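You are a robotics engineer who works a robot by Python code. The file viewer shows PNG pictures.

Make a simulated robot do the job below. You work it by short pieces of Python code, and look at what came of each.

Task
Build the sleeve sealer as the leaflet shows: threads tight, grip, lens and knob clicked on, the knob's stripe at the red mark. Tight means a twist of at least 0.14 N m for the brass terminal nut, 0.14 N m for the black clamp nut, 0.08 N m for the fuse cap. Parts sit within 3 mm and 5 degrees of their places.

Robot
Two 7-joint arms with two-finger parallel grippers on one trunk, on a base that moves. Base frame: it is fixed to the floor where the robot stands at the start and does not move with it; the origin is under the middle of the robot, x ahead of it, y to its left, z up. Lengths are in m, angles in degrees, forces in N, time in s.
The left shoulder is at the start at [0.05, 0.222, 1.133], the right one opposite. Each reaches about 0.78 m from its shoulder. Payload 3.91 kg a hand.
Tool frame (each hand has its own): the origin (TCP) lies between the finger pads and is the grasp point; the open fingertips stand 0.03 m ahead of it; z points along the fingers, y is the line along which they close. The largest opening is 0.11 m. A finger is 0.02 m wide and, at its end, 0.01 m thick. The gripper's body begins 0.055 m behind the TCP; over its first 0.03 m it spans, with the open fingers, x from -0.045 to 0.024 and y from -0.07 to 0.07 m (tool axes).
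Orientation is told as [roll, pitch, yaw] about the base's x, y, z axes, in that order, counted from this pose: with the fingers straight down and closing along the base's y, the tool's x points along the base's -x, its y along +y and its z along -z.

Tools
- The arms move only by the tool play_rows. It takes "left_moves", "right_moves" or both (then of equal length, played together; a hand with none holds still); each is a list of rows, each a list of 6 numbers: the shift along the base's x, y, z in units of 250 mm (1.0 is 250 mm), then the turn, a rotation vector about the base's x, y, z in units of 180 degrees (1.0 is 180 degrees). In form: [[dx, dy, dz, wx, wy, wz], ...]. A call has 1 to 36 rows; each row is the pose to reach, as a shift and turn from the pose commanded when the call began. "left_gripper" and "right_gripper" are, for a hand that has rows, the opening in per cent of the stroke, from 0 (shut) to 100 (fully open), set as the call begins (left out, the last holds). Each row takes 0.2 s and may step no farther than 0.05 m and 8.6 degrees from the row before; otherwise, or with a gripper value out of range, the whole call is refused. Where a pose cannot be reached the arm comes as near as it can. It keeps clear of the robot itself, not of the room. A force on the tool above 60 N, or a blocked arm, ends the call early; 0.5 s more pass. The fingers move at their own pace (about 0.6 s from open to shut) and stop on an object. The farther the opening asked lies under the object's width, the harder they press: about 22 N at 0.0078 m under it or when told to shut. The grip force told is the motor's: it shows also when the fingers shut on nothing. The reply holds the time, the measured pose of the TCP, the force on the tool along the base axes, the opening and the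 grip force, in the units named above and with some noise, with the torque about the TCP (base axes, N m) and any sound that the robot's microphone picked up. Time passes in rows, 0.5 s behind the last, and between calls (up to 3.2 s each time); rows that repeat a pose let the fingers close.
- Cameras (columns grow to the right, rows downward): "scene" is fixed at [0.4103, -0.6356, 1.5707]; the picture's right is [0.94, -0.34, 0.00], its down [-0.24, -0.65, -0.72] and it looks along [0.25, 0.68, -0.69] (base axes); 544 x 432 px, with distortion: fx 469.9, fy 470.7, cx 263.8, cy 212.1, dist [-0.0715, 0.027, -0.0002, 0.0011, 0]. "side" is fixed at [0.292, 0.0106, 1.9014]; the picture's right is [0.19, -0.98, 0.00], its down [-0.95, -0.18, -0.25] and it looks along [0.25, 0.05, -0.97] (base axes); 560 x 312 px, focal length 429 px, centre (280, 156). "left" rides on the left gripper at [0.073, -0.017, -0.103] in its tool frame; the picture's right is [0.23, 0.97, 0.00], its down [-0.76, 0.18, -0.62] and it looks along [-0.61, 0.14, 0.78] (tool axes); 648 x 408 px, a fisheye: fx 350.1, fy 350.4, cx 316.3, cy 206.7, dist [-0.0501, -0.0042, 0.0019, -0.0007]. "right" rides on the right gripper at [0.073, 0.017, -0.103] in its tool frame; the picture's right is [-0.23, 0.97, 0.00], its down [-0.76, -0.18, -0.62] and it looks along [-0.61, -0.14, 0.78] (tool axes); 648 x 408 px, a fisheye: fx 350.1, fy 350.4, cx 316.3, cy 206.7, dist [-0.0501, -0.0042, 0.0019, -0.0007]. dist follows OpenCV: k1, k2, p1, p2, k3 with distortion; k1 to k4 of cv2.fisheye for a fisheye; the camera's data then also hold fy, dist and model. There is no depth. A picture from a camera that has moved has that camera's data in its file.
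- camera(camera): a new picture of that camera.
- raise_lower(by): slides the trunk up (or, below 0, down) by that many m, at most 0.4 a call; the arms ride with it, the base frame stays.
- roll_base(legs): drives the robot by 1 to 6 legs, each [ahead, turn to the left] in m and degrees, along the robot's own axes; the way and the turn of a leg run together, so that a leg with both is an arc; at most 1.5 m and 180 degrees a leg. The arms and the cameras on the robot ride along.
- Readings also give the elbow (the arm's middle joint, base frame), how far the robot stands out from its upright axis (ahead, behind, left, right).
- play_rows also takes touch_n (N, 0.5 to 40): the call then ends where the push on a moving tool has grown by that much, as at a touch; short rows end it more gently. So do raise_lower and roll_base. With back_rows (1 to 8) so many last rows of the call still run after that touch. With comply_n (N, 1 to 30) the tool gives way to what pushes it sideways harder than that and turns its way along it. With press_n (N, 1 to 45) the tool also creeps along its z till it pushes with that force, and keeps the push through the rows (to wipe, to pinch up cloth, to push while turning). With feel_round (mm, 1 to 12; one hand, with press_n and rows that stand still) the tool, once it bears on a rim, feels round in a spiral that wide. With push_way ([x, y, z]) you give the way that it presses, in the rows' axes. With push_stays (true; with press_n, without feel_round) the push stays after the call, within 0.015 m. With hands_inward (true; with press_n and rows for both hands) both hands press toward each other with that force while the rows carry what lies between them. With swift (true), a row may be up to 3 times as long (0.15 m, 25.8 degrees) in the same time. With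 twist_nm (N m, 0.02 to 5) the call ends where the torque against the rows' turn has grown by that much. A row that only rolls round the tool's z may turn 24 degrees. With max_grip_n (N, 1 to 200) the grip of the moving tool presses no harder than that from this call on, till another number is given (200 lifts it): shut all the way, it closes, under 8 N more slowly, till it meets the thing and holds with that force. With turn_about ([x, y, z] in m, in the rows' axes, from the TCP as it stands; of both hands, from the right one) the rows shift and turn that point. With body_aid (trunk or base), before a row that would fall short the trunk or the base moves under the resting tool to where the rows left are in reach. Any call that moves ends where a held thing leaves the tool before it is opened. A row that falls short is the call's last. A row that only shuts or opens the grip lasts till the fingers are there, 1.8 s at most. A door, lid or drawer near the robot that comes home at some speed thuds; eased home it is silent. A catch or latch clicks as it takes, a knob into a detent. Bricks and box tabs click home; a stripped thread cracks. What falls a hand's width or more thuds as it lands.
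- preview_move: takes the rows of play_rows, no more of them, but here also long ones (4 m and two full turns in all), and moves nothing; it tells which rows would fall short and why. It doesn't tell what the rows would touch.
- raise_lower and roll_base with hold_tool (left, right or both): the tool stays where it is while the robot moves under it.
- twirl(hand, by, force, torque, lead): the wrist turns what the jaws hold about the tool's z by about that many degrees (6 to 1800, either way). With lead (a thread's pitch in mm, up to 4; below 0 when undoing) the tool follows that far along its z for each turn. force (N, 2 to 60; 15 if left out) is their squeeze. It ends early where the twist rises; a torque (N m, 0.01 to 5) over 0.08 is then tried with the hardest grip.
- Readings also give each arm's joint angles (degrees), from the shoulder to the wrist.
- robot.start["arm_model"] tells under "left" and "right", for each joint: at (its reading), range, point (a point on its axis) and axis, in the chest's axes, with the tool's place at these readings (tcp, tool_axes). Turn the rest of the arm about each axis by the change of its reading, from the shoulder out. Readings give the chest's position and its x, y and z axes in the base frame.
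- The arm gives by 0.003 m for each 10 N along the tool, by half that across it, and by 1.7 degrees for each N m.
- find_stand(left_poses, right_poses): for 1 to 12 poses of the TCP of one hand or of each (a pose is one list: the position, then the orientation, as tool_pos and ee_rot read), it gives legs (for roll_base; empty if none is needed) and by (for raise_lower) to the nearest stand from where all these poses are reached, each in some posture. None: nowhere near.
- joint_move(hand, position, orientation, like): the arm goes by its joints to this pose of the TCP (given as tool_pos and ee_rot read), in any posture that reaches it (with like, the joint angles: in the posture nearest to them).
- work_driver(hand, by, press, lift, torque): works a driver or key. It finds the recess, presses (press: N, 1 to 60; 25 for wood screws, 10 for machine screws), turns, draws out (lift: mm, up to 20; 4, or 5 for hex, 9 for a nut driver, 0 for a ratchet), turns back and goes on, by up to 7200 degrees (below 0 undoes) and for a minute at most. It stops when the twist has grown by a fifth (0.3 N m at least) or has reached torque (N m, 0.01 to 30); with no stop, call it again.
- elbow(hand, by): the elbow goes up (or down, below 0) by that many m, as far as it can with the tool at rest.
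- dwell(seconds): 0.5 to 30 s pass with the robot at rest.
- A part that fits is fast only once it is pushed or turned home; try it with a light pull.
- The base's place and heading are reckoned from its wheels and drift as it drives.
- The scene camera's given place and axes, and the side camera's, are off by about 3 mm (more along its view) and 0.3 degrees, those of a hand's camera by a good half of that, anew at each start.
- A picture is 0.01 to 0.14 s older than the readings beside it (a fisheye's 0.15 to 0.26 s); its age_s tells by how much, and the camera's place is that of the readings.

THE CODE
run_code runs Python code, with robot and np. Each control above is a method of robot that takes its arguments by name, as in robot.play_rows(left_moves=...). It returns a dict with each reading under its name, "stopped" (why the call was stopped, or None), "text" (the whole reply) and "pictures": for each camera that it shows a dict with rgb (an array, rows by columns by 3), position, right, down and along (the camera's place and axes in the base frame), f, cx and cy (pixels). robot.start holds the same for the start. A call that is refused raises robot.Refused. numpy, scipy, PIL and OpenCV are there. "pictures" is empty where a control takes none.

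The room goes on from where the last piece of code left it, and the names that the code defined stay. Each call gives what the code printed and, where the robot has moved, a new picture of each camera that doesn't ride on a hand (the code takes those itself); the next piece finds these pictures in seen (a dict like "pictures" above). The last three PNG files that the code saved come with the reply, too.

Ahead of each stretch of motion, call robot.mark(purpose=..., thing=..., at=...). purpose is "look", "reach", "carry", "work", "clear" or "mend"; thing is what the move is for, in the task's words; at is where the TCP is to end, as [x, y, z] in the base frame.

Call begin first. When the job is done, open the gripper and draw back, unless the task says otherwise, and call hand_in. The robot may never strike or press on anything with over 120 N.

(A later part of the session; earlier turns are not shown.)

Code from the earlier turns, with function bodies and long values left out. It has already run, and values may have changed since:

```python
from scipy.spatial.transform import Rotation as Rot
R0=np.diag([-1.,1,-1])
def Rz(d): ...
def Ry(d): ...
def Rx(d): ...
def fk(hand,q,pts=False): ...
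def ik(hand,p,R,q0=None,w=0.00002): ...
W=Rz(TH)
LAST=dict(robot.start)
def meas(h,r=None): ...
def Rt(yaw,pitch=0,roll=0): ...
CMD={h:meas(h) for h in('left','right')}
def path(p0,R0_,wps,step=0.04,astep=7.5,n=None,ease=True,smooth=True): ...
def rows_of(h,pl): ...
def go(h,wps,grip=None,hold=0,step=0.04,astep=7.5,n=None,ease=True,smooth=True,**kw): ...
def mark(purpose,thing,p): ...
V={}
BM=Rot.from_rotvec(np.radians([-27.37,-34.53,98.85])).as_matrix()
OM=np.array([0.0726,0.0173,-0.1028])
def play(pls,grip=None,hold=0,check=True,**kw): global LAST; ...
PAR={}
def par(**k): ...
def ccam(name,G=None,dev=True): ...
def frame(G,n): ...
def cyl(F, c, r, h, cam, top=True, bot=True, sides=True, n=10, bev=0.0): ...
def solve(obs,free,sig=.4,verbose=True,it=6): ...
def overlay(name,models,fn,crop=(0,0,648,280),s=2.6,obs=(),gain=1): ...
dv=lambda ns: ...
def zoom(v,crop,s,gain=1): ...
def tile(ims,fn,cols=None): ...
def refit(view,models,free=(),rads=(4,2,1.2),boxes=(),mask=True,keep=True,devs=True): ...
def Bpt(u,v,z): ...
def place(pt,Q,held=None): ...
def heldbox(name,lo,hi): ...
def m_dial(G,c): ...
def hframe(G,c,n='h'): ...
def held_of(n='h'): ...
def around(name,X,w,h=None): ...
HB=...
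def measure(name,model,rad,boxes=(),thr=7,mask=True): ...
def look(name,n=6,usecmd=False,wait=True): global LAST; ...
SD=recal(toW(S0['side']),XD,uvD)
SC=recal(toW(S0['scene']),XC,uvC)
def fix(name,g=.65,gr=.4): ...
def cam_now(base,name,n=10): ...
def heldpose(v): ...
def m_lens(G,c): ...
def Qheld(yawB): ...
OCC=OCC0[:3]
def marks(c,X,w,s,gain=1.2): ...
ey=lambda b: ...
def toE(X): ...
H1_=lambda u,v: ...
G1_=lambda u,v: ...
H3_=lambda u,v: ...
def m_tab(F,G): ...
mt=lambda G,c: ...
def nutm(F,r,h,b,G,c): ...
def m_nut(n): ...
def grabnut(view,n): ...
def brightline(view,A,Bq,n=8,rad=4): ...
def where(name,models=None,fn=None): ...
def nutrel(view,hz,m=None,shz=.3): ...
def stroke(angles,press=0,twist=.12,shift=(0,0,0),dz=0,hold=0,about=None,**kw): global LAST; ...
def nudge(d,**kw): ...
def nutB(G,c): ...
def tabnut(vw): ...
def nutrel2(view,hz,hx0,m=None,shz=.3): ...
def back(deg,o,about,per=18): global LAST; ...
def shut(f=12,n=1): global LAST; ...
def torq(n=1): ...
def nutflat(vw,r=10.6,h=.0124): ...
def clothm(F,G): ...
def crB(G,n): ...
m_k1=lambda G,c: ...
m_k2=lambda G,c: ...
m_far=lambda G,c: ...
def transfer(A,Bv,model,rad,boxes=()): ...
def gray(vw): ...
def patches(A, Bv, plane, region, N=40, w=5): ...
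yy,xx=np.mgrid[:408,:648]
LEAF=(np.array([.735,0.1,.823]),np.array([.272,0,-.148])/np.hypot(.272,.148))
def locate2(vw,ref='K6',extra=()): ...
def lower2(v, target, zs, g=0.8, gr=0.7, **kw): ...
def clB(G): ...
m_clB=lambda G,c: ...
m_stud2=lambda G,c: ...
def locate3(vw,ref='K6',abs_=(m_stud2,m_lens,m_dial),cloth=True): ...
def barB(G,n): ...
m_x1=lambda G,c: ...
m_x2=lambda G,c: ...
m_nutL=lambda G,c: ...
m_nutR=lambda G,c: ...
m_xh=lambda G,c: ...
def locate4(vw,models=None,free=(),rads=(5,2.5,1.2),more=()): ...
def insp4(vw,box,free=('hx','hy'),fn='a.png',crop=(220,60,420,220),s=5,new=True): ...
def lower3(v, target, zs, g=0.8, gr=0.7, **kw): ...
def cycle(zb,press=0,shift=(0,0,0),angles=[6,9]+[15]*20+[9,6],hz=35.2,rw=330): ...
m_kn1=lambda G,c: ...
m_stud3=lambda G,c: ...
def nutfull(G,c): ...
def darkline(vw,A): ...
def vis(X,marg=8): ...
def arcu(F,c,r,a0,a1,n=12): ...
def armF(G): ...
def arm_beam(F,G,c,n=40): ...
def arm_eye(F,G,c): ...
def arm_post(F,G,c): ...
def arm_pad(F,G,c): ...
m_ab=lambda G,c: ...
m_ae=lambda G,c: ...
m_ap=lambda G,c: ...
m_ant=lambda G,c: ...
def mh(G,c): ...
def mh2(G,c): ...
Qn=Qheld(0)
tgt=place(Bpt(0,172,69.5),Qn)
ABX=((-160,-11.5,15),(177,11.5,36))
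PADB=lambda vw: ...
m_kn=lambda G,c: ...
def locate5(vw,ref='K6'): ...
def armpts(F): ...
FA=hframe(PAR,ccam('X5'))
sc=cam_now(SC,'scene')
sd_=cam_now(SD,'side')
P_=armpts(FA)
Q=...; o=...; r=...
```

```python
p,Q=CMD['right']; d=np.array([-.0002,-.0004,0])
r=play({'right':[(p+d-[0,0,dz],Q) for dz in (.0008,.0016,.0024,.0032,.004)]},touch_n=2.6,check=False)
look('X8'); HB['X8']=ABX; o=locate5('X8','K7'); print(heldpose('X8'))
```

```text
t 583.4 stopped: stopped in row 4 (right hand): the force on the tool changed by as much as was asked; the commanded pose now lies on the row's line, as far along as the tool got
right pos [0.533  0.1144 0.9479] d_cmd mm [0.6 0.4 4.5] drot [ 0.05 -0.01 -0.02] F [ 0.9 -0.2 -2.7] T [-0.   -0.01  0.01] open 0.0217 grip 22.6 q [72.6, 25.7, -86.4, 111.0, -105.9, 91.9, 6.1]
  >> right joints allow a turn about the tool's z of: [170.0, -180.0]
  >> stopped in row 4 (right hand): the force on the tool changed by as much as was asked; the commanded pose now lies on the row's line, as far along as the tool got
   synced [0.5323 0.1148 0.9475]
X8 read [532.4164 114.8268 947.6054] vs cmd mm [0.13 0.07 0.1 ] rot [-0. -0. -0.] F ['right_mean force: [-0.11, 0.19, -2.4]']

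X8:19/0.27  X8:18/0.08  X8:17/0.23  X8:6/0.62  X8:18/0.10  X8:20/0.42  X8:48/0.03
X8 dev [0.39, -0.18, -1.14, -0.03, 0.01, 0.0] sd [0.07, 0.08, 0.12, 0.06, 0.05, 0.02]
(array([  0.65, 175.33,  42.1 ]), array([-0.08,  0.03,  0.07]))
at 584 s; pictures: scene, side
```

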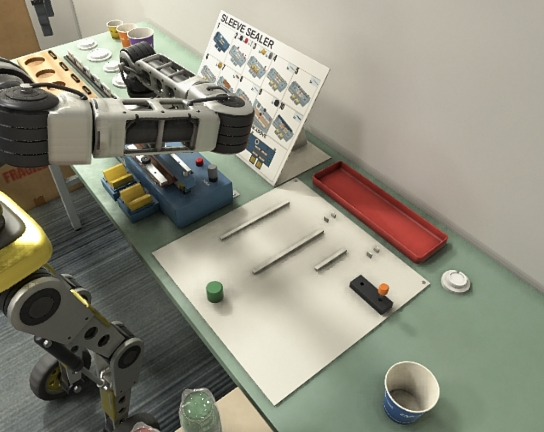

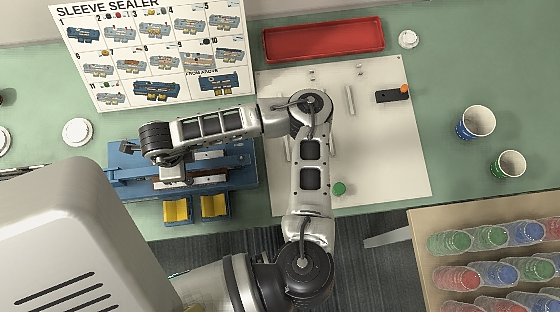

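```python
p,Q=CMD['right']; d=np.array([-.0005,-.0005,0])
r=play({'right':[(p+d,Q),(p+d-[0,0,.0005],Q),(p+d-[0,0,.001],Q)]},check=False)
look('X9'); HB['X9']=ABX; o=locate5('X9','K7'); print(heldpose('X9'))
```

```text
t 584.6 stopped: None
right pos [0.5315 0.1149 0.947 ] d_cmd mm [-0.3  0.7  0.5] drot [-0.08 -0.12  0.04] F [-0.9 -0.5  1.7] T [-0.04 -0.05  0.01] open 0.0217 grip 21.7 q [72.5, 25.7, -86.5, 111.3, -106.2, 91.9, 6.3]
  >> right joints allow a turn about the tool's z of: [170.0, -180.0]
X9 read [531.2441 114.4805 947.1676] vs cmd mm [-0.55  0.22  0.66] rot [-0.03 -0.09  0.12] F ['right_mean force: [0.29, -0.07, 2.59]']

X9:19/0.27  X9:18/0.09  X9:18/0.14  X9:4/0.76  X9:20/0.26  X9:20/0.47  X9:50/0.02
X9 dev [0.43, -0.28, -0.77, 0.01, -0.03, -0.03] sd [0.07, 0.09, 0.12, 0.06, 0.05, 0.02]
(array([ -0.67, 174.9 ,  42.07]), array([-0.07, -0.1 ,  0.16]))
at 585 s; pictures: scene, side
```

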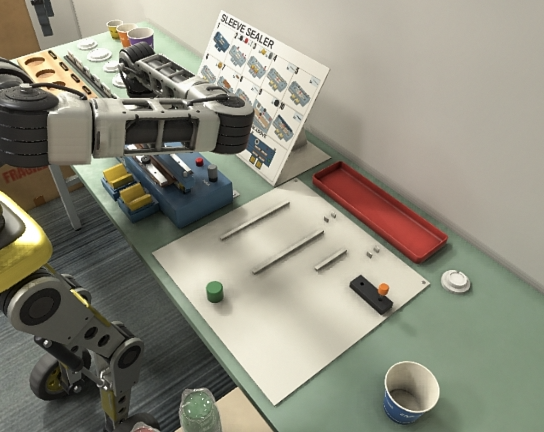

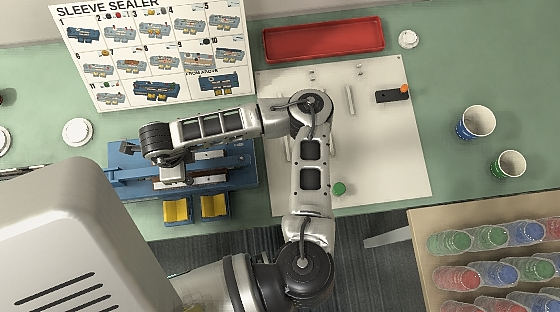

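```python
par(Pu=(688,2),Pv=(-461,2),Phr=(8.5,1),Ph0=(862,3),Ph1=(878,3),Psr=(3,.4),Pbz=(838,1))
def m_pinh(G,c): return cyl((np.array([G['Pu'],G['Pv'],0.]),np.eye(3)),(0,0,G['Ph0']),G['Phr'],G['Ph1']-G['Ph0'],c,bev=1.2,n=10)
def m_pins(G,c):
    F=(np.array([G['Pu'],G['Pv'],0.]),np.eye(3)); return cyl(F,(0,0,G['Pbz']),G['Psr'],14,c,top=False,bot=False)
PVW=[x[0] for x in vis([.688,-.461,.87])]; print(vis([.688,-.461,.87]))
for rad in (5,2.5,1.2):
    oo=[measure(vw,m_pinh,rad,thr=8,mask=2) for vw in ['G1','G2','R1','T1','W1','H3','I1','I2','E1','E2','R2'] if vw in V]
    oo=[x for x in oo if x['ok'].sum()>2]; solve(oo,['Pu','Pv','Phr','Ph0','Ph1'],verbose=rad==1.2)
tile([overlay(vw,[m_pinh,m_pins],None,around(vw,np.array([.688,-.461,.858]),42),5,gain=1.5) for vw in [x for x in ['G1','G2','R1','R2','I1','E1','E2','H3'] if x in V]],'a.png',cols=4)
print(LAST['text'])
```

```text
[('S1', 732, 80, 120), ('K1', 551, 39, 259), ('G1', 187, 345, 224), ('R1', 254, 626, 228), ('R2', 248, 639, 248)]
Pu=686.21(0.09) Pv=-458.90(0.10) Phr=8.76(0.07) Ph0=865.26(0.10) Ph1=879.89(0.13)
G1:13/0.15  R1:30/0.29  T1:6/0.37  I2:12/0.29  R2:18/0.45
t: 585.1
left_tool_pos: [0.3004, 0.567, 1.1502]
left_ee_rot: [-0.4, -0.1, -2.3]
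left_force: [0.0, -0.6, -0.9]
left_mean force: [-0.29, 0.55, 0.06]
left_wrist_torque: [-0.05, -0.03, -0.04]
left_opening: 0.1102
left_grasp_force: 0.0
left_joint angles: [113.4, 69.6, -91.5, 117.2, -72.7, 104.0, -162.2]
left_elbow: [0.0306, 0.6443, 1.2626]
right_tool_pos: [0.4714, 0.2711, 0.947]
right_ee_rot: [0.0, -0.2, -71.8]
right_force: [0.2, 0.2, 3.0]
right_mean force: [0.29, -0.07, 2.59]
right_wrist_torque: [-0.02, -0.06, 0.02]
right_opening: 0.0217
right_grasp_force: 22.1
right_joint angles: [72.5, 25.7, -86.5, 111.3, -106.1, 91.9, 6.3]
right_elbow: [0.5742, -0.0001, 1.1303]
trunk travel left (down, up): [-0.457, 0.025]
robot x, y, heading: [0.1386, 0.138, 29.6]
stands out: [0.419, 0.293, 0.557, 0.389]
chest position: [0.1359, 0.1349, 1.216]
chest axes: [[0.8693, 0.4944, 0.0002], [-0.4944, 0.8693, 0.0], [-0.0001, -0.0001, 1.0]]
at 585 s; pictures: a.png
```

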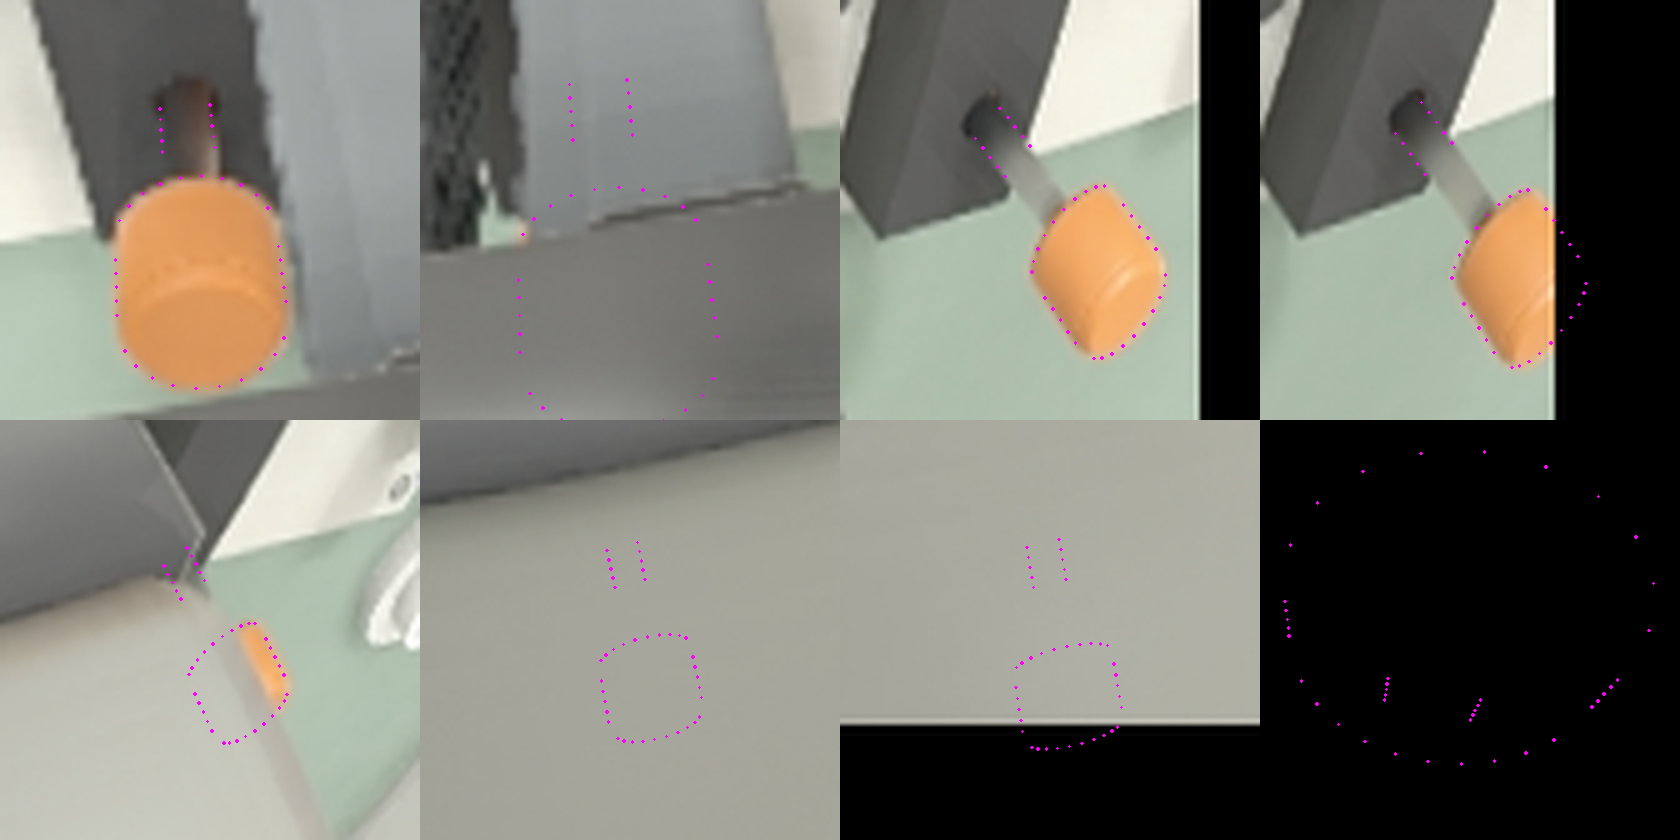

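```python
CH=np.array(LAST['chest position']); CA=np.array(LAST['chest axes']).T
def ikw(p,Q,q0): return ik('right',CA.T@(W@p-CH),CA.T@W@Q,q0)
def fkw(q):
    a,B_,pts=fk('right',q,True); f=lambda x:W.T@(CA@x+CH); return f(a),W.T@CA@B_,[f(x) for x in pts]
q=LAST['right_joint angles']; print(fkw(q)[0],meas('right')[0])
def Rpick(psi,al): return Rz(psi)@Ry(-al)@Rz(180)@R0
HEADC=np.array([.6862,-.4589,.8725]); DG=.021
for al in (45,55,65):
    for psi in (-70,-45,-20,0):
        Q=Rpick(psi,al); p=HEADC-Q[:,2]*DG
        best=[]
        for q0 in ([60,70,-80,80,-80,60,0],[40,70,-60,90,-30,30,0],[50,90,-90,80,-120,30,50]):
            s,e,ea=ikw(p,Q,q0)
            if e<.002: best.append((s.round().astype(int).tolist(),'elbow z',round(fkw(s)[2][3][2],3),'wrist',fkw(s)[2][5].round(3).tolist()))
        print(al,psi,best[:2])
    Q=Rt(.38,90-al); 
    for ub in (-70,-26):
        p=Bpt(ub,175,40.8)-Q[:,2]*DG
        for q0 in ([70,10,-85,100,-100,90,-90],):
            s,e,ea=ikw(p,Q,q0); print('  ins',al,ub,s.round().astype(int).tolist(),round(e,4),'elbow',fkw(s)[2][3].round(3),'wrist',fkw(s)[2][5].round(3))
```

```text
[0.5317 0.1139 0.9474] [0.5315 0.1149 0.947 ]
45 -70 [([50, 77, -80, 84, -145, 70, 111], 'elbow z', np.float64(1.163), 'wrist', [0.635, -0.319, 1.022]), ([39, 76, -65, 84, -147, 71, 109], 'elbow z', np.float64(1.151), 'wrist', [0.635, -0.319, 1.022])]
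45 -45 [([48, 87, -85, 91, -153, 47, 102], 'elbow z', np.float64(1.193), 'wrist', [0.581, -0.354, 1.022]), ([29, 87, -64, 91, -153, 48, 101], 'elbow z', np.float64(1.189), 'wrist', [0.581, -0.354, 1.022])]
45 -20 [([61, 93, -102, 89, -157, 19, 88], 'elbow z', np.float64(1.211), 'wrist', [0.546, -0.408, 1.022]), ([-40, 106, -20, 89, -14, -18, -34], 'elbow z', np.float64(1.262), 'wrist', [0.546, -0.408, 1.022])]
45 0 [([85, 95, -126, 79, -38, 7, -47], 'elbow z', np.float64(1.205), 'wrist', [0.537, -0.459, 1.022]), ([55, 94, -99, 79, -16, 6, -66], 'elbow z', np.float64(1.213), 'wrist', [0.537, -0.459, 1.022])]
  ins 45 -70 [73, -22, -109, 94, -141, 109, -50] 0.0 elbow [0.488 0.059 1.131] wrist [0.312 0.279 1.069]
  ins 45 -26 [75, -18, -108, 92, -142, 104, -55] 0.0 elbow [0.504 0.041 1.136] wrist [0.356 0.279 1.069]
55 -70 [([47, 74, -80, 85, -157, 75, 119], 'elbow z', np.float64(1.15), 'wrist', [0.627, -0.297, 0.994]), ([36, 73, -66, 85, -160, 77, 116], 'elbow z', np.float64(1.137), 'wrist', [0.627, -0.297, 0.994])]
55 -45 [([33, 85, -74, 93, 9, -53, -63], 'elbow z', np.float64(1.181), 'wrist', [0.564, -0.337, 0.994])]
55 -20 [([43, 92, -92, 90, -20, -25, -49], 'elbow z', np.float64(1.209), 'wrist', [0.524, -0.4, 0.994]), ([24, 92, -73, 90, -20, -26, -47], 'elbow z', np.float64(1.212), 'wrist', [0.524, -0.4, 0.994])]
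55 0 [([45, 93, -97, 80, -101, -16, 20], 'elbow z', np.float64(1.211), 'wrist', [0.513, -0.459, 0.994]), ([22, 93, -75, 80, -98, -17, 20], 'elbow z', np.float64(1.214), 'wrist', [0.513, -0.459, 0.994])]
  ins 55 -70 [73, -18, -104, 95, -135, 105, -54] 0.0 elbow [0.501 0.043 1.132] wrist [0.34  0.279 1.093]
  ins 55 -26 [75, -14, -103, 92, -135, 100, -60] 0.0 elbow [0.514 0.026 1.138] wrist [0.384 0.279 1.093]
65 -70 [([57, 70, -98, 83, -163, 80, 130], 'elbow z', np.float64(1.148), 'wrist', [0.621, -0.279, 0.962]), ([57, 70, -98, 83, -163, 80, 130], 'elbow z', np.float64(1.148), 'wrist', [0.621, -0.279, 0.962])]
65 -45 [([29, 82, -75, 93, -6, -60, -52], 'elbow z', np.float64(1.165), 'wrist', [0.551, -0.324, 0.962])]
65 -20 [([42, 89, -97, 89, -39, -38, -30], 'elbow z', np.float64(1.197), 'wrist', [0.507, -0.394, 0.962]), ([23, 89, -77, 89, -39, -38, -30], 'elbow z', np.float64(1.197), 'wrist', [0.507, -0.394, 0.962])]
65 0 [([41, 90, -99, 77, -89, -33, 11], 'elbow z', np.float64(1.198), 'wrist', [0.495, -0.459, 0.962]), ([21, 90, -79, 77, -89, -33, 11], 'elbow z', np.float64(1.198), 'wrist', [0.495, -0.459, 0.962])]
  ins 65 -70 [73, -14, -99, 95, -128, 100, -59] 0.0 elbow [0.511 0.027 1.132] wrist [0.372 0.279 1.111]
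  ins 65 -26 [75, -11, -98, 91, -127, 96, -65] 0.0 elbow [0.521 0.012 1.139] wrist [0.416 0.279 1.111]
at 585 s; pictures: none, as the robot has not moved
```

```python
import inspect
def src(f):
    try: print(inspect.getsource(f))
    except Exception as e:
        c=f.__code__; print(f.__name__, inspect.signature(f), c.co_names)
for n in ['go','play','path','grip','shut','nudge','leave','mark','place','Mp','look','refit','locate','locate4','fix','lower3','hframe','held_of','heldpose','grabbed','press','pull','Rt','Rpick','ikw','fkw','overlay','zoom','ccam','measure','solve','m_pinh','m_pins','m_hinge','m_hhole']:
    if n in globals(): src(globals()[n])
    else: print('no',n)
```

```text
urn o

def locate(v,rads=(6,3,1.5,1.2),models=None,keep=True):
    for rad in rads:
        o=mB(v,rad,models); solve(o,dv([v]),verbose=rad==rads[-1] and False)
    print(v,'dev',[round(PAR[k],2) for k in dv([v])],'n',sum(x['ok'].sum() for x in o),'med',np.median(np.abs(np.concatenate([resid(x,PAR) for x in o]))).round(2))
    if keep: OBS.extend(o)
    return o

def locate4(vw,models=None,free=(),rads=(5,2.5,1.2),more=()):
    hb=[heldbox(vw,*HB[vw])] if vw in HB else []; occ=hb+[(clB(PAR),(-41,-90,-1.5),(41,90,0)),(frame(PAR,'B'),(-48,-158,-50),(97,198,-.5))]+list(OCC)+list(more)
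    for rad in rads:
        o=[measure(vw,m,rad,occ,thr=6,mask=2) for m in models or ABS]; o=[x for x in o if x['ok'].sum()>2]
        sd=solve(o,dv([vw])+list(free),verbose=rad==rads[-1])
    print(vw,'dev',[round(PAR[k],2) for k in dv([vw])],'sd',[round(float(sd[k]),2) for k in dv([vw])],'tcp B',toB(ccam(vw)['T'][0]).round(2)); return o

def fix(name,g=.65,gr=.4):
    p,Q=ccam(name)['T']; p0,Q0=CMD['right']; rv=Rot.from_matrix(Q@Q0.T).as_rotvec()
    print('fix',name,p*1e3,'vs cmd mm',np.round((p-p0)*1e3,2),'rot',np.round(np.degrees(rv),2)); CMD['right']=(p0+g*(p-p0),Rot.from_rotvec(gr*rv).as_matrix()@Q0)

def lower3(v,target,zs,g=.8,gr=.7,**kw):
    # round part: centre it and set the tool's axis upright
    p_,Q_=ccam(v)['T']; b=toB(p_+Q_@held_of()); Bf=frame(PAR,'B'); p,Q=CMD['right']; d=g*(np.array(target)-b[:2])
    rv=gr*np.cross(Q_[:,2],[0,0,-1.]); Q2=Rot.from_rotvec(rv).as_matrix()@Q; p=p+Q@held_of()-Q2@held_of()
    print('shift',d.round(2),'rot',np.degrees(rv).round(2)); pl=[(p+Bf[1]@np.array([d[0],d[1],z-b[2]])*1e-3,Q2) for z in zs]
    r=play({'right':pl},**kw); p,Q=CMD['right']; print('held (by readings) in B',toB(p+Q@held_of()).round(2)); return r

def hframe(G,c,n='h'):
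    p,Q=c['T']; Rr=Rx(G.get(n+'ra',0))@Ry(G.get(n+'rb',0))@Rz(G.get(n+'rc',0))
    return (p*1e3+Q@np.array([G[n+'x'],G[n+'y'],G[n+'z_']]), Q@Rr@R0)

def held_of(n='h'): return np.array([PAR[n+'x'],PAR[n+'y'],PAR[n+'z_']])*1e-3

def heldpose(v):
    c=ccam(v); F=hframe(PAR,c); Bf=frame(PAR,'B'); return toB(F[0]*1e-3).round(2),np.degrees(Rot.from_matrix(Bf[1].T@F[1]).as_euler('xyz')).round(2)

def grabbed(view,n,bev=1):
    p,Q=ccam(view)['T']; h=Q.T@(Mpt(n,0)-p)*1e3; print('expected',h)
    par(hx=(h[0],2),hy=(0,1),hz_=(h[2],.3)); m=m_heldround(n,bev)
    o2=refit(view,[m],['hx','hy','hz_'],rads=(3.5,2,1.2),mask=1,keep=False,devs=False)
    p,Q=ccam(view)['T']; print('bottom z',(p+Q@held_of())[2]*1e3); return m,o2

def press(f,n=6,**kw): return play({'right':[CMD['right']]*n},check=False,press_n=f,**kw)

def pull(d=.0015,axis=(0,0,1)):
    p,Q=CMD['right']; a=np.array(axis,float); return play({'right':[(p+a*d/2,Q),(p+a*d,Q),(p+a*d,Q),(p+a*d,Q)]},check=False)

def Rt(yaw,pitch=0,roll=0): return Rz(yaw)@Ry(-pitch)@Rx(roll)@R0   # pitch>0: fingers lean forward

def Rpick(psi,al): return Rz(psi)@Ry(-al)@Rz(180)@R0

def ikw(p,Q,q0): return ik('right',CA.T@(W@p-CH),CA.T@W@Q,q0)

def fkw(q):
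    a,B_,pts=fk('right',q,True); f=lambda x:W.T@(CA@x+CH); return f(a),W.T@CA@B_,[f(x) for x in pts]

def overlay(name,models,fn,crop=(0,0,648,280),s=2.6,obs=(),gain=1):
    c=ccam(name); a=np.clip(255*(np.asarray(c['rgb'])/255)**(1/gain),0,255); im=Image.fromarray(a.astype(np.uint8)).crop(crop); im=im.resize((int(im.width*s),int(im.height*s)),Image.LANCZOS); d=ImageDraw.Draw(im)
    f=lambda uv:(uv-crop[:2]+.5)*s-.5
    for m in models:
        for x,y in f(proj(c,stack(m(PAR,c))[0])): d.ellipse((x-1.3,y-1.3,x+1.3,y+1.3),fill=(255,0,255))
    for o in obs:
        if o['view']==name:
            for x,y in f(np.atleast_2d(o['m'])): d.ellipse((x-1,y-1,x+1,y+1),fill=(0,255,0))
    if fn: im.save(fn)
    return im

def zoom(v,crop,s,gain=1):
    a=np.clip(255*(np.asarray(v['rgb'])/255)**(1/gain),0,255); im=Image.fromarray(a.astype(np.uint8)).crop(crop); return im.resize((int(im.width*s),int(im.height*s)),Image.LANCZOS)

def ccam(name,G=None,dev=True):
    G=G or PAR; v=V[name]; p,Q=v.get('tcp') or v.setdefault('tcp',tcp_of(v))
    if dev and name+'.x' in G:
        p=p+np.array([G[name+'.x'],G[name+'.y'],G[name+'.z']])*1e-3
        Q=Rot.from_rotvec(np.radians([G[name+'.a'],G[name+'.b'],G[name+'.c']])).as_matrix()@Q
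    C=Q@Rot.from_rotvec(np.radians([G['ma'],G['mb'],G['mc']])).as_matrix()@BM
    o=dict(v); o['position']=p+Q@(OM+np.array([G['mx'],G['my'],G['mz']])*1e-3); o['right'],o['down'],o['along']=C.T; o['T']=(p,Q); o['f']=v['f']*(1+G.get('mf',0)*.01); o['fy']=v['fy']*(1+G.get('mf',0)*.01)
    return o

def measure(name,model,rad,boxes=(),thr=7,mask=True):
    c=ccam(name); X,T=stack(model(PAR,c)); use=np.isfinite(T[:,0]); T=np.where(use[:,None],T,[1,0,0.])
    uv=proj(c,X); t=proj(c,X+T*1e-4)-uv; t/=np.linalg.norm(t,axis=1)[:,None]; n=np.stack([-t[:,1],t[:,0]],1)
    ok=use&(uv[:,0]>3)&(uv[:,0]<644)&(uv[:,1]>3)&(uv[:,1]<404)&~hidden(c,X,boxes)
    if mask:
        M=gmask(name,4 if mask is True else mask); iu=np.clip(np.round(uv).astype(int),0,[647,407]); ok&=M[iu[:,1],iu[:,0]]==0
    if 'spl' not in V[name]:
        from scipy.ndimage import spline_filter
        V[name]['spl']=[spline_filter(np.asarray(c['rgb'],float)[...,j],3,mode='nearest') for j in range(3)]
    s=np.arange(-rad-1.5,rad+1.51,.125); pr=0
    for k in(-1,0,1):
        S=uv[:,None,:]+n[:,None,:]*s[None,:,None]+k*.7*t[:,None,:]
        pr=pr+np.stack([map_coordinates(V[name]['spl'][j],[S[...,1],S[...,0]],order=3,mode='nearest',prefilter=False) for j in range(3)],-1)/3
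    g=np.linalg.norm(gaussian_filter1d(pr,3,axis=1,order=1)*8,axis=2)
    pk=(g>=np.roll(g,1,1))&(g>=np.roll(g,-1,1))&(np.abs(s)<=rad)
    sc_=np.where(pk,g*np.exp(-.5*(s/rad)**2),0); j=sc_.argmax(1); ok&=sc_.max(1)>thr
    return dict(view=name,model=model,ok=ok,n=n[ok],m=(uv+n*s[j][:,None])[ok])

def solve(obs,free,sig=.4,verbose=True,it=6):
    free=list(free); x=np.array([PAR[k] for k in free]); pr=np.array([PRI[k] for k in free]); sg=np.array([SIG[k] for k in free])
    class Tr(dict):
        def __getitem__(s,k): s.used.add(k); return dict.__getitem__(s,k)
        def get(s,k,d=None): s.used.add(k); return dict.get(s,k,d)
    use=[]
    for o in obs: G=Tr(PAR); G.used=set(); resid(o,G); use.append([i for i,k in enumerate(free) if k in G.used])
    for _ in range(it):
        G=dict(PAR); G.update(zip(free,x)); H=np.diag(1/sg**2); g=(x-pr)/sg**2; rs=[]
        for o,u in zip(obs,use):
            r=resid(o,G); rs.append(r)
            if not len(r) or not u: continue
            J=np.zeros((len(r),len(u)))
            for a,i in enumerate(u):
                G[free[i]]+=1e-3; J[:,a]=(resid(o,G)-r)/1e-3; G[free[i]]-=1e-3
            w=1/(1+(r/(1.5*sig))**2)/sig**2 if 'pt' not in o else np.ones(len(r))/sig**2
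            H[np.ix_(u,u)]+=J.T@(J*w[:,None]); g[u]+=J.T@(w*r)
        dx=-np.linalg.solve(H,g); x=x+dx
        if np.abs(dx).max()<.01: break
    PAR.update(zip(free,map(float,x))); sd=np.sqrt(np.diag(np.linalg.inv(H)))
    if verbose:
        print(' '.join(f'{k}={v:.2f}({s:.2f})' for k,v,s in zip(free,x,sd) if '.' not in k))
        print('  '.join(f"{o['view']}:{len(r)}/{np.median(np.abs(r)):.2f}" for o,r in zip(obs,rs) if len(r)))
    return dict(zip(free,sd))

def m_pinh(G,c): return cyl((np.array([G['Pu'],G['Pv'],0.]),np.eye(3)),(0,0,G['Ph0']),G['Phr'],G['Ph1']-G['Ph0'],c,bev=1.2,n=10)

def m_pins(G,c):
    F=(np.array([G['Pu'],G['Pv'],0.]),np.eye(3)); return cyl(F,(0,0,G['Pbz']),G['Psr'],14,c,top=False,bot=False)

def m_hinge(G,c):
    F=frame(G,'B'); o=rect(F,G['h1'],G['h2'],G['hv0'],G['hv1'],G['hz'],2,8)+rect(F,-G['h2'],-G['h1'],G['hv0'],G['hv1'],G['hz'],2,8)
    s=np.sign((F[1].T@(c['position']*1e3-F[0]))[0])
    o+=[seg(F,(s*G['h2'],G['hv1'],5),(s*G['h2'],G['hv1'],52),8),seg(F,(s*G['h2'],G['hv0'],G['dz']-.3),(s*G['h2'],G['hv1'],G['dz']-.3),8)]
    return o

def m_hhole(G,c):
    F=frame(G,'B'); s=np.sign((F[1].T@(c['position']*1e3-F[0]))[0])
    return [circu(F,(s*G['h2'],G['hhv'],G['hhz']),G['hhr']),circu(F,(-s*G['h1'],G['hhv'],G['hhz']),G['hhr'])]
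at 585 s; pictures: none, as the robot has not moved
```

```python
a=robot.camera(camera='scene')['pictures']['scene']; b=robot.camera(camera='side')['pictures']['side']
zoom(a,(0,0,544,432),2).save('/tmp/a.png'); zoom(b,(0,0,560,312),2).save('/tmp/b.png')
print({k:round(PAR[k],2) for k in PAR if k[0]=='P' or k.startswith('hh') or k in('h1','h2','hv0','hv1','hz')})
print(OM,BM)
```

```text
{'h1': 12.06, 'h2': 17.93, 'hv0': 155.29, 'hv1': 194.7, 'hz': 55.63, 'hhv': 174.93, 'hhz': 40.83, 'hhr': 3.75, 'P1.x': -0.12, 'P1.y': -0.18, 'P1.z': -0.97, 'P1.a': -0.04, 'P1.b': 0.01, 'P1.c': -0.04, 'P2.x': 0.44, 'P2.y': -0.29, 'P2.z': -0.6, 'P2.a': 0.03, 'P2.b': 0.03, 'P2.c': -0.02, 'P3.x': 0.77, 'P3.y': -0.17, 'P3.z': 0.14, 'P3.a': 0.05, 'P3.b': -0.02, 'P3.c': 0.02, 'P4.x': 0.3, 'P4.y': -0.07, 'P4.z': 0.19, 'P4.a': -0.03, 'P4.b': -0.06, 'P4.c': 0.02, 'P5.x': -0.01, 'P5.y': -0.1, 'P5.z': -0.9, 'P5.a': 0.02, 'P5.b': 0.12, 'P5.c': -0.05, 'P6.x': 0.31, 'P6.y': 0.08, 'P6.z': -0.54, 'P6.a': 0.06, 'P6.b': 0.02, 'P6.c': -0.0, 'Pu': 686.21, 'Pv': -458.9, 'Phr': 8.76, 'Ph0': 865.26, 'Ph1': 879.89, 'Psr': 3.0, 'Pbz': 838.0}
[ 0.0726  0.0173 -0.1028] [[-0.2288 -0.7616 -0.6063]
 [ 0.9735 -0.1791 -0.1423]
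 [-0.0002 -0.6228  0.7824]]
at 585 s; pictures: a.png, b.png
```

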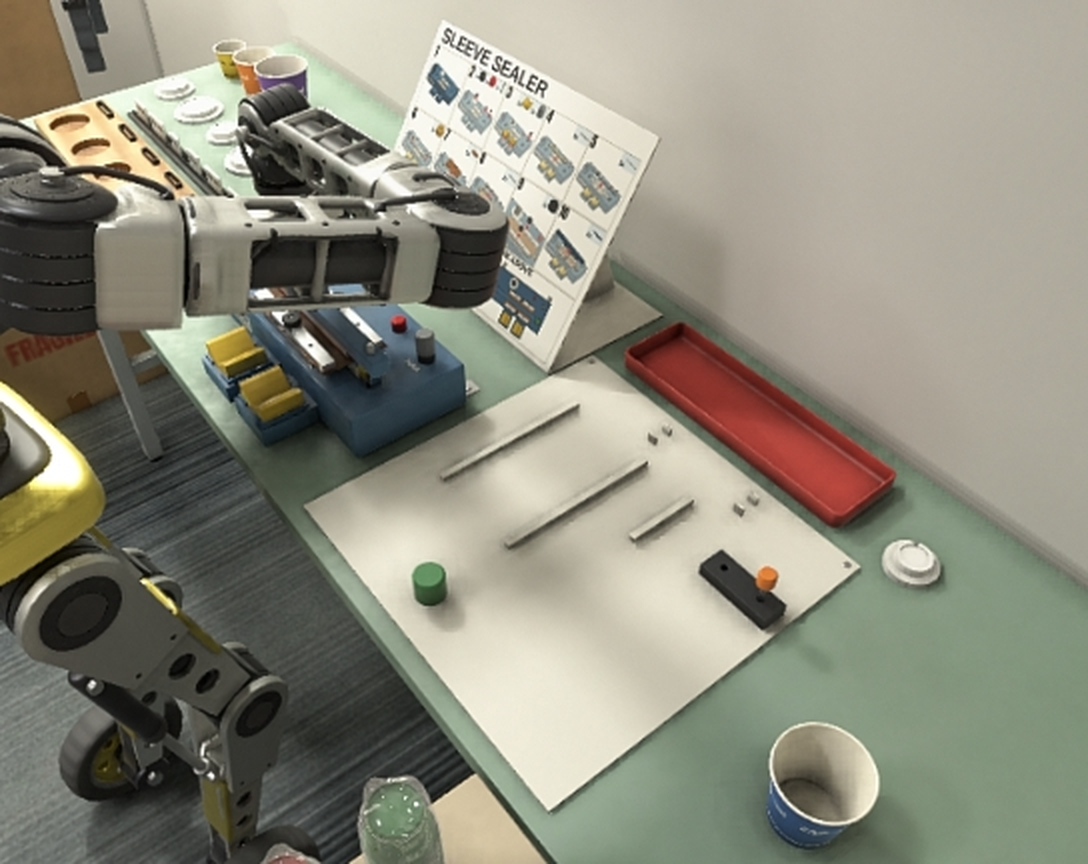

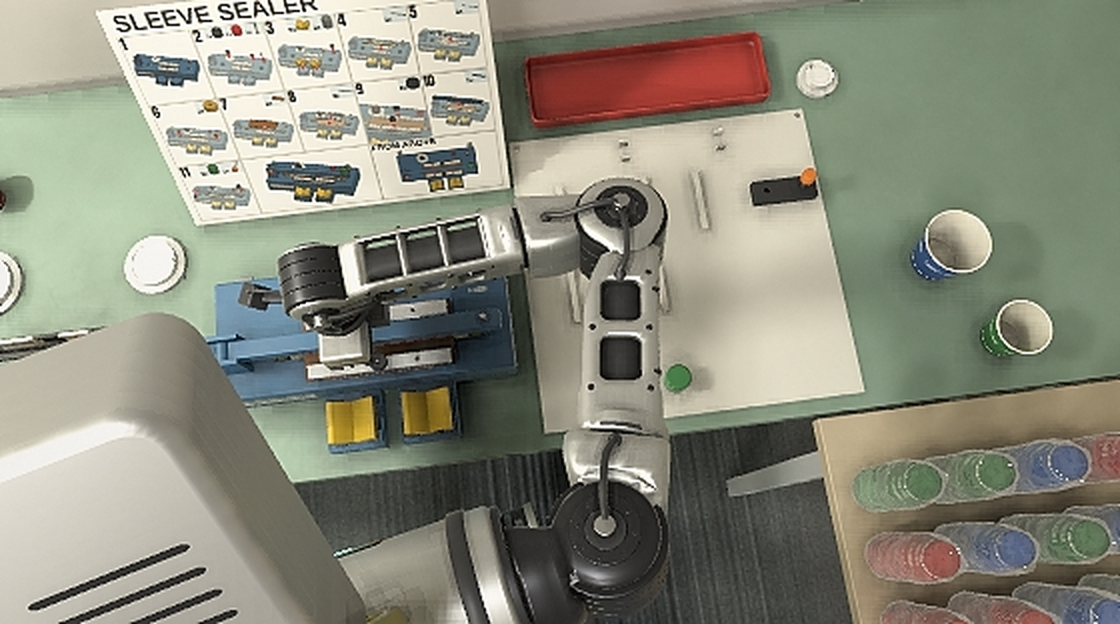

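```python
print(HEADC if 'HEADC' in globals() else None, DG)
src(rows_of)
def Rins(al,ph): return Rz(.38)@Rx(ph)@Rt(0,90-al)
qn=np.array(LAST['right_joints']) if 'right_joints' in LAST else None
print([k for k in LAST.keys()])
q0=np.array([72.5,25.7,-86.5,111.3,-106.1,91.9,6.3])
HP=np.array([PAR['Pu'],PAR['Pv'],872.6])*1e-3
def trace(pl,q):
    out=[]
    for p,Q in pl:
        q=ikw(p,Q,q); q=q[0] if isinstance(q,tuple) else q; out.append(q)
    return np.array(out)
print(ikw(*CMD['right'],q0))
```

```text
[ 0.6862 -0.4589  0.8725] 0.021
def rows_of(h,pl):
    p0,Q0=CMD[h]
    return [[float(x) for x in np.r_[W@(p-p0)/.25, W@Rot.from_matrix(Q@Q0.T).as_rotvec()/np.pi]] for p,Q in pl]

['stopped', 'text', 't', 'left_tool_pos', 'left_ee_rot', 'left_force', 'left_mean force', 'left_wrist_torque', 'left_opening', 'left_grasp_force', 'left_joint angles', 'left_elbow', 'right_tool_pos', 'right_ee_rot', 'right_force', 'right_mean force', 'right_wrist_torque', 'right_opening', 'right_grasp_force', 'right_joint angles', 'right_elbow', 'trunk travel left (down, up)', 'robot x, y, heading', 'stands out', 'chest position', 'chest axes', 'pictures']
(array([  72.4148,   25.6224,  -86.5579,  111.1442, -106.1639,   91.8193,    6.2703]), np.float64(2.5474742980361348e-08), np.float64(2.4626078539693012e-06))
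at 585 s; pictures: none, as the robot has not moved
```

```python
def tr2(pl,q):
    out=[];e=0
    for p,Q in pl:
        q,a,b=ikw(p,Q,q); out.append(q); e=max(e,a)
    return np.array(out),e
p0,Q0=CMD['right']
def plan(al,psi,ph,hx=-.003):
    Hh=np.array([hx,0,.021]); Qp=Rpick(psi,al); Qi=Rins(al,ph)
    pk=HP-Qp@Hh; hov=pk-Qp[:,2]*.045
    # way out, turning clockwise
    w1=[(p0+[0,0,.04],Q0),(np.array([.56,-.08,1.03]),Rpick(45,10)),(np.array([.59,-.27,1.0]),Rpick(-10,al*.6)),(hov,Qp)]
    A=path(p0,Q0,w1); A2=path(hov,Qp,[(pk,Qp)])
    ins0=Bpt(-72,174.93,40.83)-Qi@Hh; ins1=Bpt(-25.2,174.93,40.83)-Qi@Hh
    Bp=path(pk,Qp,[(pk+[0,0,.04],Qp),(np.array([.58,-.1,1.03]),Rot.from_matrix([Qp,Qi]).mean().as_matrix()),(ins0+[0,-.02,.05],Qi),(ins0,Qi)]); Cp=path(ins0,Qi,[(ins1,Qi)])
    return A,A2,Bp,Cp
np.set_printoptions(precision=1,suppress=True,linewidth=160)
for al,psi,ph in[(55,-45,30),(55,-60,45),(60,-55,30),(50,-50,45),(60,-60,15)]:
    A,A2,Bp,Cp=plan(al,psi,ph); q=q0; print('--',al,psi,ph,len(A),len(Bp))
    for nm,pl in(('hov',A),('pick',A2),('carry',Bp),('ins',Cp)):
        qs,e=tr2(pl,q); print(nm,qs[-1],'maxstep',np.abs(np.diff(np.vstack([q,qs]),axis=0)).max().round(0),'err %.4f'%e); q=qs[-1]
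    print('wrist',[x*1e3 for x in fkw(q)[2][3:6]])
```

```text
-- 55 -45 30 23 27
hov [ -51.7  120.8  -12.5  105.  -163.5   52.5  152.3] maxstep 103.0 err 0.0027
pick [ -63.7  120.3   -4.1   92.8 -163.5   46.1  152.6] maxstep 6.0 err 0.0025
carry [-65.5 146.5  50.3 141.   29.2 -35.9 152.8] maxstep 94.0 err 0.1675
ins [-65.5 146.5  49.6 136.2  29.9 -33.9 150.4] maxstep 2.0 err 0.1636
wrist [array([ 530.4, -218.7, 1310.8]), array([ 524.8, -139.5, 1260. ]), array([ 472.3,   17.2, 1154.8])]
-- 55 -60 45 25 27
hov [  61.7   82.4  -97.4  100.8 -159.9   74.3  120.6] maxstep 9.0 err 0.0000
pick [  59.9   79.   -98.4   89.5 -159.9   66.   120.7] maxstep 6.0 err 0.0000
carry [ -44.6  -22.5  -32.1  117.4 -156.7   26.1  171.5] maxstep 32.0 err 0.0440
ins [ -33.3  -22.5  -26.1  113.  -151.7   30.1  171.5] maxstep 6.0 err 0.0368
wrist [array([109. , -28.3, 979. ]), array([187.7,  20. , 960. ]), array([365.3, 102.6, 955.7])]
-- 60 -55 30 25 26
hov [ -63.6  115.8    5.1  102.8 -159.4   67.   149. ] maxstep 101.0 err 0.0003
pick [ -65.5  120.2    0.    94.1 -158.2   54.8  153.6] maxstep 7.0 err 0.0114
carry [-65.5 146.5  50.5 140.   32.4 -33.2 150.7] maxstep 89.0 err 0.1629
ins [-65.5 146.5  49.8 135.1  33.6 -31.1 147.8] maxstep 2.0 err 0.1592
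wrist [array([ 530.3, -218.7, 1310.8]), array([ 526.6, -139.1, 1260.4]), array([ 477.5,   18.8, 1155.5])]
-- 50 -50 45 23 28
hov [  62.2   89.6  -97.4  103.6 -158.7   61.1  111.8] maxstep 10.0 err 0.0000
pick [  60.4   84.5  -98.7   91.8 -158.9   53.8  112.5] maxstep 6.0 err 0.0000
carry [ -45.7  -22.5  -33.7  115.6 -157.6   19.2  171.5] maxstep 36.0 err 0.0395
ins [ -34.7  -22.5  -27.9  111.7 -152.7   23.1  171.5] maxstep 6.0 err 0.0350
wrist [array([103. , -29. , 982.8]), array([179.2,  22.2, 961.5]), array([353.4, 111.3, 951.6])]
-- 60 -60 15 25 25
hov [  99.1   74.8 -145.6  100.6 -159.9   75.   135.3] maxstep 78.0 err 0.0006
pick [  93.9   71.  -145.6   89.4 -158.7   65.8  137.5] maxstep 6.0 err 0.0000
carry [ -38.4  -22.5  -27.5  120.1 -163.5   42.5  171.5] maxstep 59.0 err 0.0685
ins [ -26.4  -22.5  -22.6  116.3 -163.5   49.3  171.5] maxstep 6.0 err 0.0603
wrist [array([138.4, -23.1, 964. ]), array([222.5,  18.9, 957.6]), array([404.7,  87. , 980.7])]
at 585 s; pictures: none, as the robot has not moved
```

```python
def Qa(az,ti,sp): return Rz(az)@Ry(-ti)@Rz(sp)@R0
def aqs(Q):
    z=Q[:,2]; ti=np.degrees(np.arccos(-z[2])); az=np.degrees(np.arctan2(z[1],z[0])); M=(Rz(az)@Ry(-ti)).T@Q@R0.T; return az,ti,np.degrees(np.arctan2(M[1,0],M[0,0]))
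def plan(al,psi,ph,hx=-.003):
    Hh=np.array([hx,0,.021]); Qp=Qa(psi,al,-180); Qi=Rins(al,ph); ai=aqs(Qi)
    pk=HP-Qp@Hh; hov=pk-Qp[:,2]*.045
    w1=[(p0+[0,0,.04],Q0),(np.array([.55,-.06,1.02]),Qa(psi,al*.35,(-89.6-psi)*.65-180*.35)),(np.array([.59,-.25,1.0]),Qa(psi,al*.75,(-89.6-psi)*.25-180*.75)),(hov,Qp)]
    A=path(p0,Q0,w1); A2=path(hov,Qp,[(pk,Qp)])
    ins0=Bpt(-72,174.93,40.83)-Qi@Hh; ins1=Bpt(-25.2,174.93,40.83)-Qi@Hh
    f=lambda t,dt=0:Qa(psi+(ai[0]-psi)*t,al+(ai[1]-al)*t+dt,-180+(ai[2]+180)*t)
    Bp=path(pk,Qp,[(pk+[0,0,.04],Qp),(np.array([.61,-.24,1.0]),f(.33,-10)),(np.array([.53,.02,1.03]),f(.67,-10)),(ins0+[0,-.03,.05],Qi),(ins0,Qi)]); Cp=path(ins0,Qi,[(ins1,Qi)])
    return A,A2,Bp,Cp
for al,psi,ph in[(55,-60,0),(55,-60,30),(55,-60,45),(50,-50,30),(50,-60,45),(60,-65,30)]:
    A,A2,Bp,Cp=plan(al,psi,ph); q=q0; print('--',al,psi,ph,len(A),len(Bp),np.round(aqs(Rins(al,ph))))
    for nm,pl in(('hov',A),('pick',A2),('carry',Bp),('ins',Cp)):
        qs,e=tr2(pl,q); print(nm,qs[-1],'maxstep',np.abs(np.diff(np.vstack([q,qs]),axis=0)).max().round(0),'err %.4f'%e); q=qs[-1]
    print('wrist',[x*1e3 for x in fkw(q)[2][3:6]])
```

```text
-- 55 -60 0 25 36 [ 0. 35. -0.]
hov [  60.3   82.5  -95.8  100.8 -160.    74.4  120.5] maxstep 8.0 err 0.0000
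pick [  58.5   79.   -96.9   89.5 -160.1   66.   120.4] maxstep 6.0 err 0.0000
carry [  84.   -21.7 -110.6   95.4 -123.5   96.3  -46.5] maxstep 8.0 err 0.0015
ins [  85.5  -17.3 -110.7   92.4 -124.2   91.5  -52.5] maxstep 3.0 err 0.0000
wrist [array([ 514.6,   41.4, 1187.2]), array([ 483.8,  124.6, 1155.3]), array([ 382.1,  279.2, 1091.1])]
-- 55 -60 30 25 34 [ 36.  45. -45.]
hov [  60.3   82.5  -95.8  100.8 -160.    74.4  120.5] maxstep 8.0 err 0.0000
pick [  58.5   79.   -96.9   89.5 -160.1   66.   120.4] maxstep 6.0 err 0.0000
carry [  75.3   -6.7 -112.   113.8 -155.6   89.6  -28.3] maxstep 10.0 err 0.0232
ins [  77.8   -1.6 -111.1  110.7 -154.6   81.9  -32.4] maxstep 4.0 err 0.0000
wrist [array([ 542.3,  -33.8, 1146.5]), array([ 502. ,   46.2, 1117.1]), array([ 382.7,  193.7, 1068.2])]
-- 55 -60 45 25 33 [ 46.  55. -60.]
hov [  60.3   82.5  -95.8  100.8 -160.    74.4  120.5] maxstep 8.0 err 0.0000
pick [  58.5   79.   -96.9   89.5 -160.1   66.   120.4] maxstep 6.0 err 0.0000
carry [  90.8  -13.3 -128.5  118.  -163.4   80.4    5.2] maxstep 13.0 err 0.0350
ins [  97.3  -11.3 -132.4  114.9 -163.5   70.2    8.9] maxstep 5.0 err 0.0000
wrist [array([ 532.4,   11. , 1239.3]), array([ 494.6,   66.9, 1173.5]), array([ 382.9,  158.2, 1041. ])]
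-- 50 -50 30 23 32 [ 31.  48. -42.]
hov [  61.3   89.6  -96.5  103.6 -158.7   61.1  111.8] maxstep 8.0 err 0.0000
pick [  59.6   84.5  -97.8   91.8 -158.9   53.8  112.4] maxstep 6.0 err 0.0000
carry [  77.8  -11.3 -115.9  112.2 -155.5   93.4  -22.6] maxstep 10.0 err 0.0237
ins [  80.5   -6.1 -115.4  109.5 -155.3   85.6  -26.2] maxstep 4.0 err 0.0000
wrist [array([ 537.4,  -11.9, 1158.9]), array([ 493.8,   63.4, 1122.7]), array([ 368.2,  199.3, 1058.3])]
-- 50 -60 45 25 32 [ 41.  57. -57.]
hov [  61.5   84.2  -93.8  100.2 -153.6   71.1  115.1] maxstep 7.0 err 0.0000
pick [  59.4   80.4  -95.2   89.  -153.8   63.   114.9] maxstep 6.0 err 0.0000
carry [  87.4  -15.3 -128.2  116.1 -163.5   87.5    4.1] maxstep 12.0 err 0.0309
ins [  92.8  -12.1 -130.8  113.4 -163.5   78.1    5.9] maxstep 5.0 err 0.0000
wrist [array([ 531.3,   15.1, 1217.3]), array([ 489.1,   72.3, 1155.4]), array([ 368.4,  166.2, 1032.9])]
-- 60 -65 30 26 34 [ 41.  41. -49.]
hov [  59.9   77.3  -97.    97.9 -162.1   82.1  125.8] maxstep 8.0 err 0.0000
pick [  58.3   75.   -97.8   87.1 -162.2   73.4  125.6] maxstep 6.0 err 0.0000
carry [  71.1   -2.  -106.8  114.9 -155.4   86.6  -35.8] maxstep 11.0 err 0.0247
ins [  73.5    2.8 -105.3  111.3 -153.4   79.1  -40.6] maxstep 4.0 err 0.0000
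wrist [array([ 542.6,  -56.3, 1126.2]), array([ 507.3,   28.6, 1105.5]), array([ 398.1,  188.7, 1076.9])]
at 585 s; pictures: none, as the robot has not moved
```

```python
def plan(al,psi,ph,hx=-.003):
    Hh=np.array([hx,0,.021]); Qp=Qa(psi,al,-180); Qi=Rins(al,ph); ai=aqs(Qi)
    pk=HP-Qp@Hh; hov=pk-Qp[:,2]*.045
    w1=[(p0+[0,0,.04],Q0),(np.array([.55,-.06,1.02]),Qa(psi,al*.35,(-89.6-psi)*.65-180*.35)),(np.array([.60,-.25,1.0]),Qa(psi,al*.75,(-89.6-psi)*.25-180*.75)),(hov,Qp)]
    A=path(p0,Q0,w1); A2=path(hov,Qp,[(pk,Qp)])
    ins0=Bpt(-74,174.93,40.83)-Qi@Hh; ins1=Bpt(-25.2,174.93,40.83)-Qi@Hh
    f=lambda t,dt=0:Qa(psi+(ai[0]-psi)*t,al+(ai[1]-al)*t+dt,-180+(ai[2]+180)*t)
    Bp=path(pk,Qp,[(pk+[0,0,.04],Qp),(np.array([.63,-.24,.99]),f(.33,-12)),(np.array([.57,.02,1.01]),f(.67,-15)),(ins0+[0.01,-.04,.06],Qi),(ins0,Qi)]); Cp=path(ins0,Qi,[(ins1,Qi)])
    return A,A2,Bp,Cp
for al,psi,ph in[(58,-60,25)]:
    A,A2,Bp,Cp=plan(al,psi,ph); q=q0; print('--',al,psi,ph,len(A),len(Bp),np.round(aqs(Rins(al,ph))))
    for nm,pl in(('hov',A),('pick',A2),('carry',Bp),('ins',Cp)):
        qs,e=tr2(pl,q); print(nm,qs[-1],'maxstep',np.abs(np.diff(np.vstack([q,qs]),axis=0)).max().round(0),'err %.4f'%e); q=qs[-1]
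        if nm=='carry': print(qs[::3])
    allp=A[2::3]+[A[-1],A2[-1]]+Bp[2::3]+[Bp[-1],Cp[0],Cp[-1]]
    print(len(allp)); print(robot.preview_move(right_moves=rows_of('right',allp))['text'])
```

```text
-- 58 -60 25 25 35 [ 34.  40. -41.]
hov [  59.5   81.2  -97.   100.8 -163.5   76.5  123.4] maxstep 8.0 err 0.0000
pick [  59.    78.   -99.1   89.5 -163.4   68.   123.6] maxstep 6.0 err 0.0000
carry [  81.2   -9.  -112.3  112.3 -145.3   85.9  -29. ] maxstep 8.0 err 0.0000
[[  61.3   81.   -97.6   93.1 -162.1   69.7  120. ]
 [  65.    89.3  -95.2  104.4 -160.6   66.8   98.6]
 [  66.7   92.8  -92.7  117.6 -156.5   68.4   77.7]
 [  68.7   90.7  -90.   128.3 -149.1   74.1   58.7]
 [  70.8   84.9  -88.7  135.3 -144.4   79.9   42.8]
 [  73.4   74.6  -89.   140.  -142.5   86.6   29.9]
 [  77.    60.4  -90.   140.5 -137.5   92.4   18.1]
 [  80.5   45.9  -91.   137.2 -130.6   94.7    6. ]
 [  82.6   31.2  -96.2  136.9 -135.3   97.5   -1.8]
 [  84.7   16.5 -100.8  134.5 -137.9   97.9  -10.9]
 [  87.2    3.7 -104.2  128.5 -138.8   93.6  -23.8]
 [  82.8   -7.4 -110.8  115.1 -143.9   87.   -29.2]]
ins [  83.3   -3.7 -112.   108.8 -144.5   78.5  -34.3] maxstep 4.0 err 0.0000
24
every row is in reach
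at 585 s; pictures: scene, side
```

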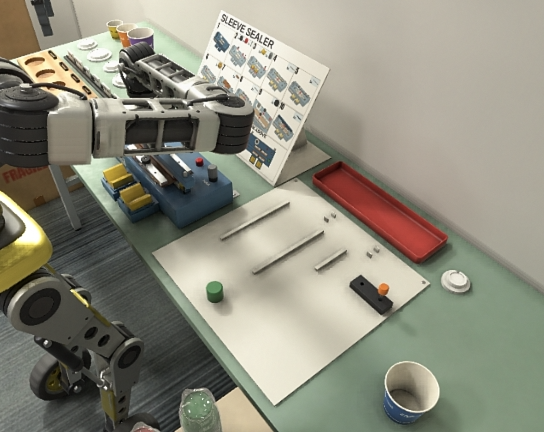

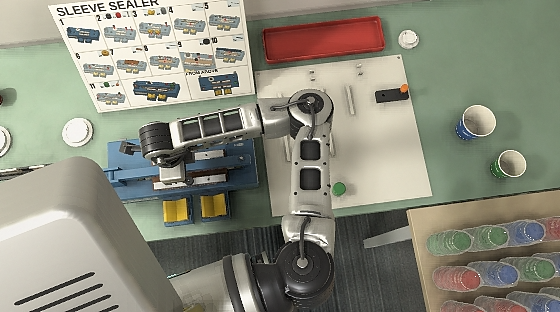

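```python
al,psi,ph=55,-62,25
HH=np.array([-.006,0,.024]); QP=Qa(psi,al,-180); pk=HP-QP@HH; hov=pk-QP[:,2]*.04
p0,Q0=CMD['right']
mark('clear','blue arm',p0+[0,0,.045])
r=play({'right':[(p0,Q0),(p0+[0,0,.004],Q0),(p0+[0,0,.02],Q0),(p0+[0,0,.045],Q0)]},{'right':.031})
p1,Q1=CMD['right']
mark('reach','hinge pin',hov)
w1=[(np.array([.55,-.06,1.02]),Qa(psi,al*.35,(-89.6-psi)*.65-180*.35)),(np.array([.60,-.25,1.0]),Qa(psi,al*.75,(-89.6-psi)*.25-180*.75)),(hov,QP)]
r=go('right',w1)
print(r['right_joint angles'])
look('PN1')
overlay('PN1',[m_pinh,m_pins],'/tmp/a.png',crop=(0,0,648,408),s=2)
```

```text
t 587.0 stopped: None
right pos [0.5 0.1 1. ] d_cmd mm [-2.4 -0.2 -0.3] drot [ 0.2 -0.  -0.1] F [-0.5  0.4  0.4] T [ 0. -0. -0.] open 0.0308 grip 0.0 q [76.6, 25.7, -82.5, 113.5, -100.4, 96.2, 8.0]
  >> right joints allow a turn about the tool's z of: [170.0, -180.0]
t 592.3 stopped: None
right pos [ 0.7 -0.4  0.9] d_cmd mm [-1.8 -0.7  0.2] drot [ 0.  -0.2 -0.4] F [0.  0.4 0. ] T [-0.  0.  0.] open 0.0308 grip 0.2 q [66.8, 81.3, -102.5, 99.3, -158.2, 75.2, 122.0]
  >> right joints allow a turn about the tool's z of: [50.0, -300.0]
[66.8, 81.3, -102.5, 99.3, -158.2, 75.2, 122.0]
PN1 read [ 661.5 -416.1  913.7] vs cmd mm [-1.8 -0.4 -0.5] rot [ 0.  -0.1 -0. ] F ['right_mean force: [0.49, -0.1, -0.42]']
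at 593 s; pictures: scene, side, a.png
```

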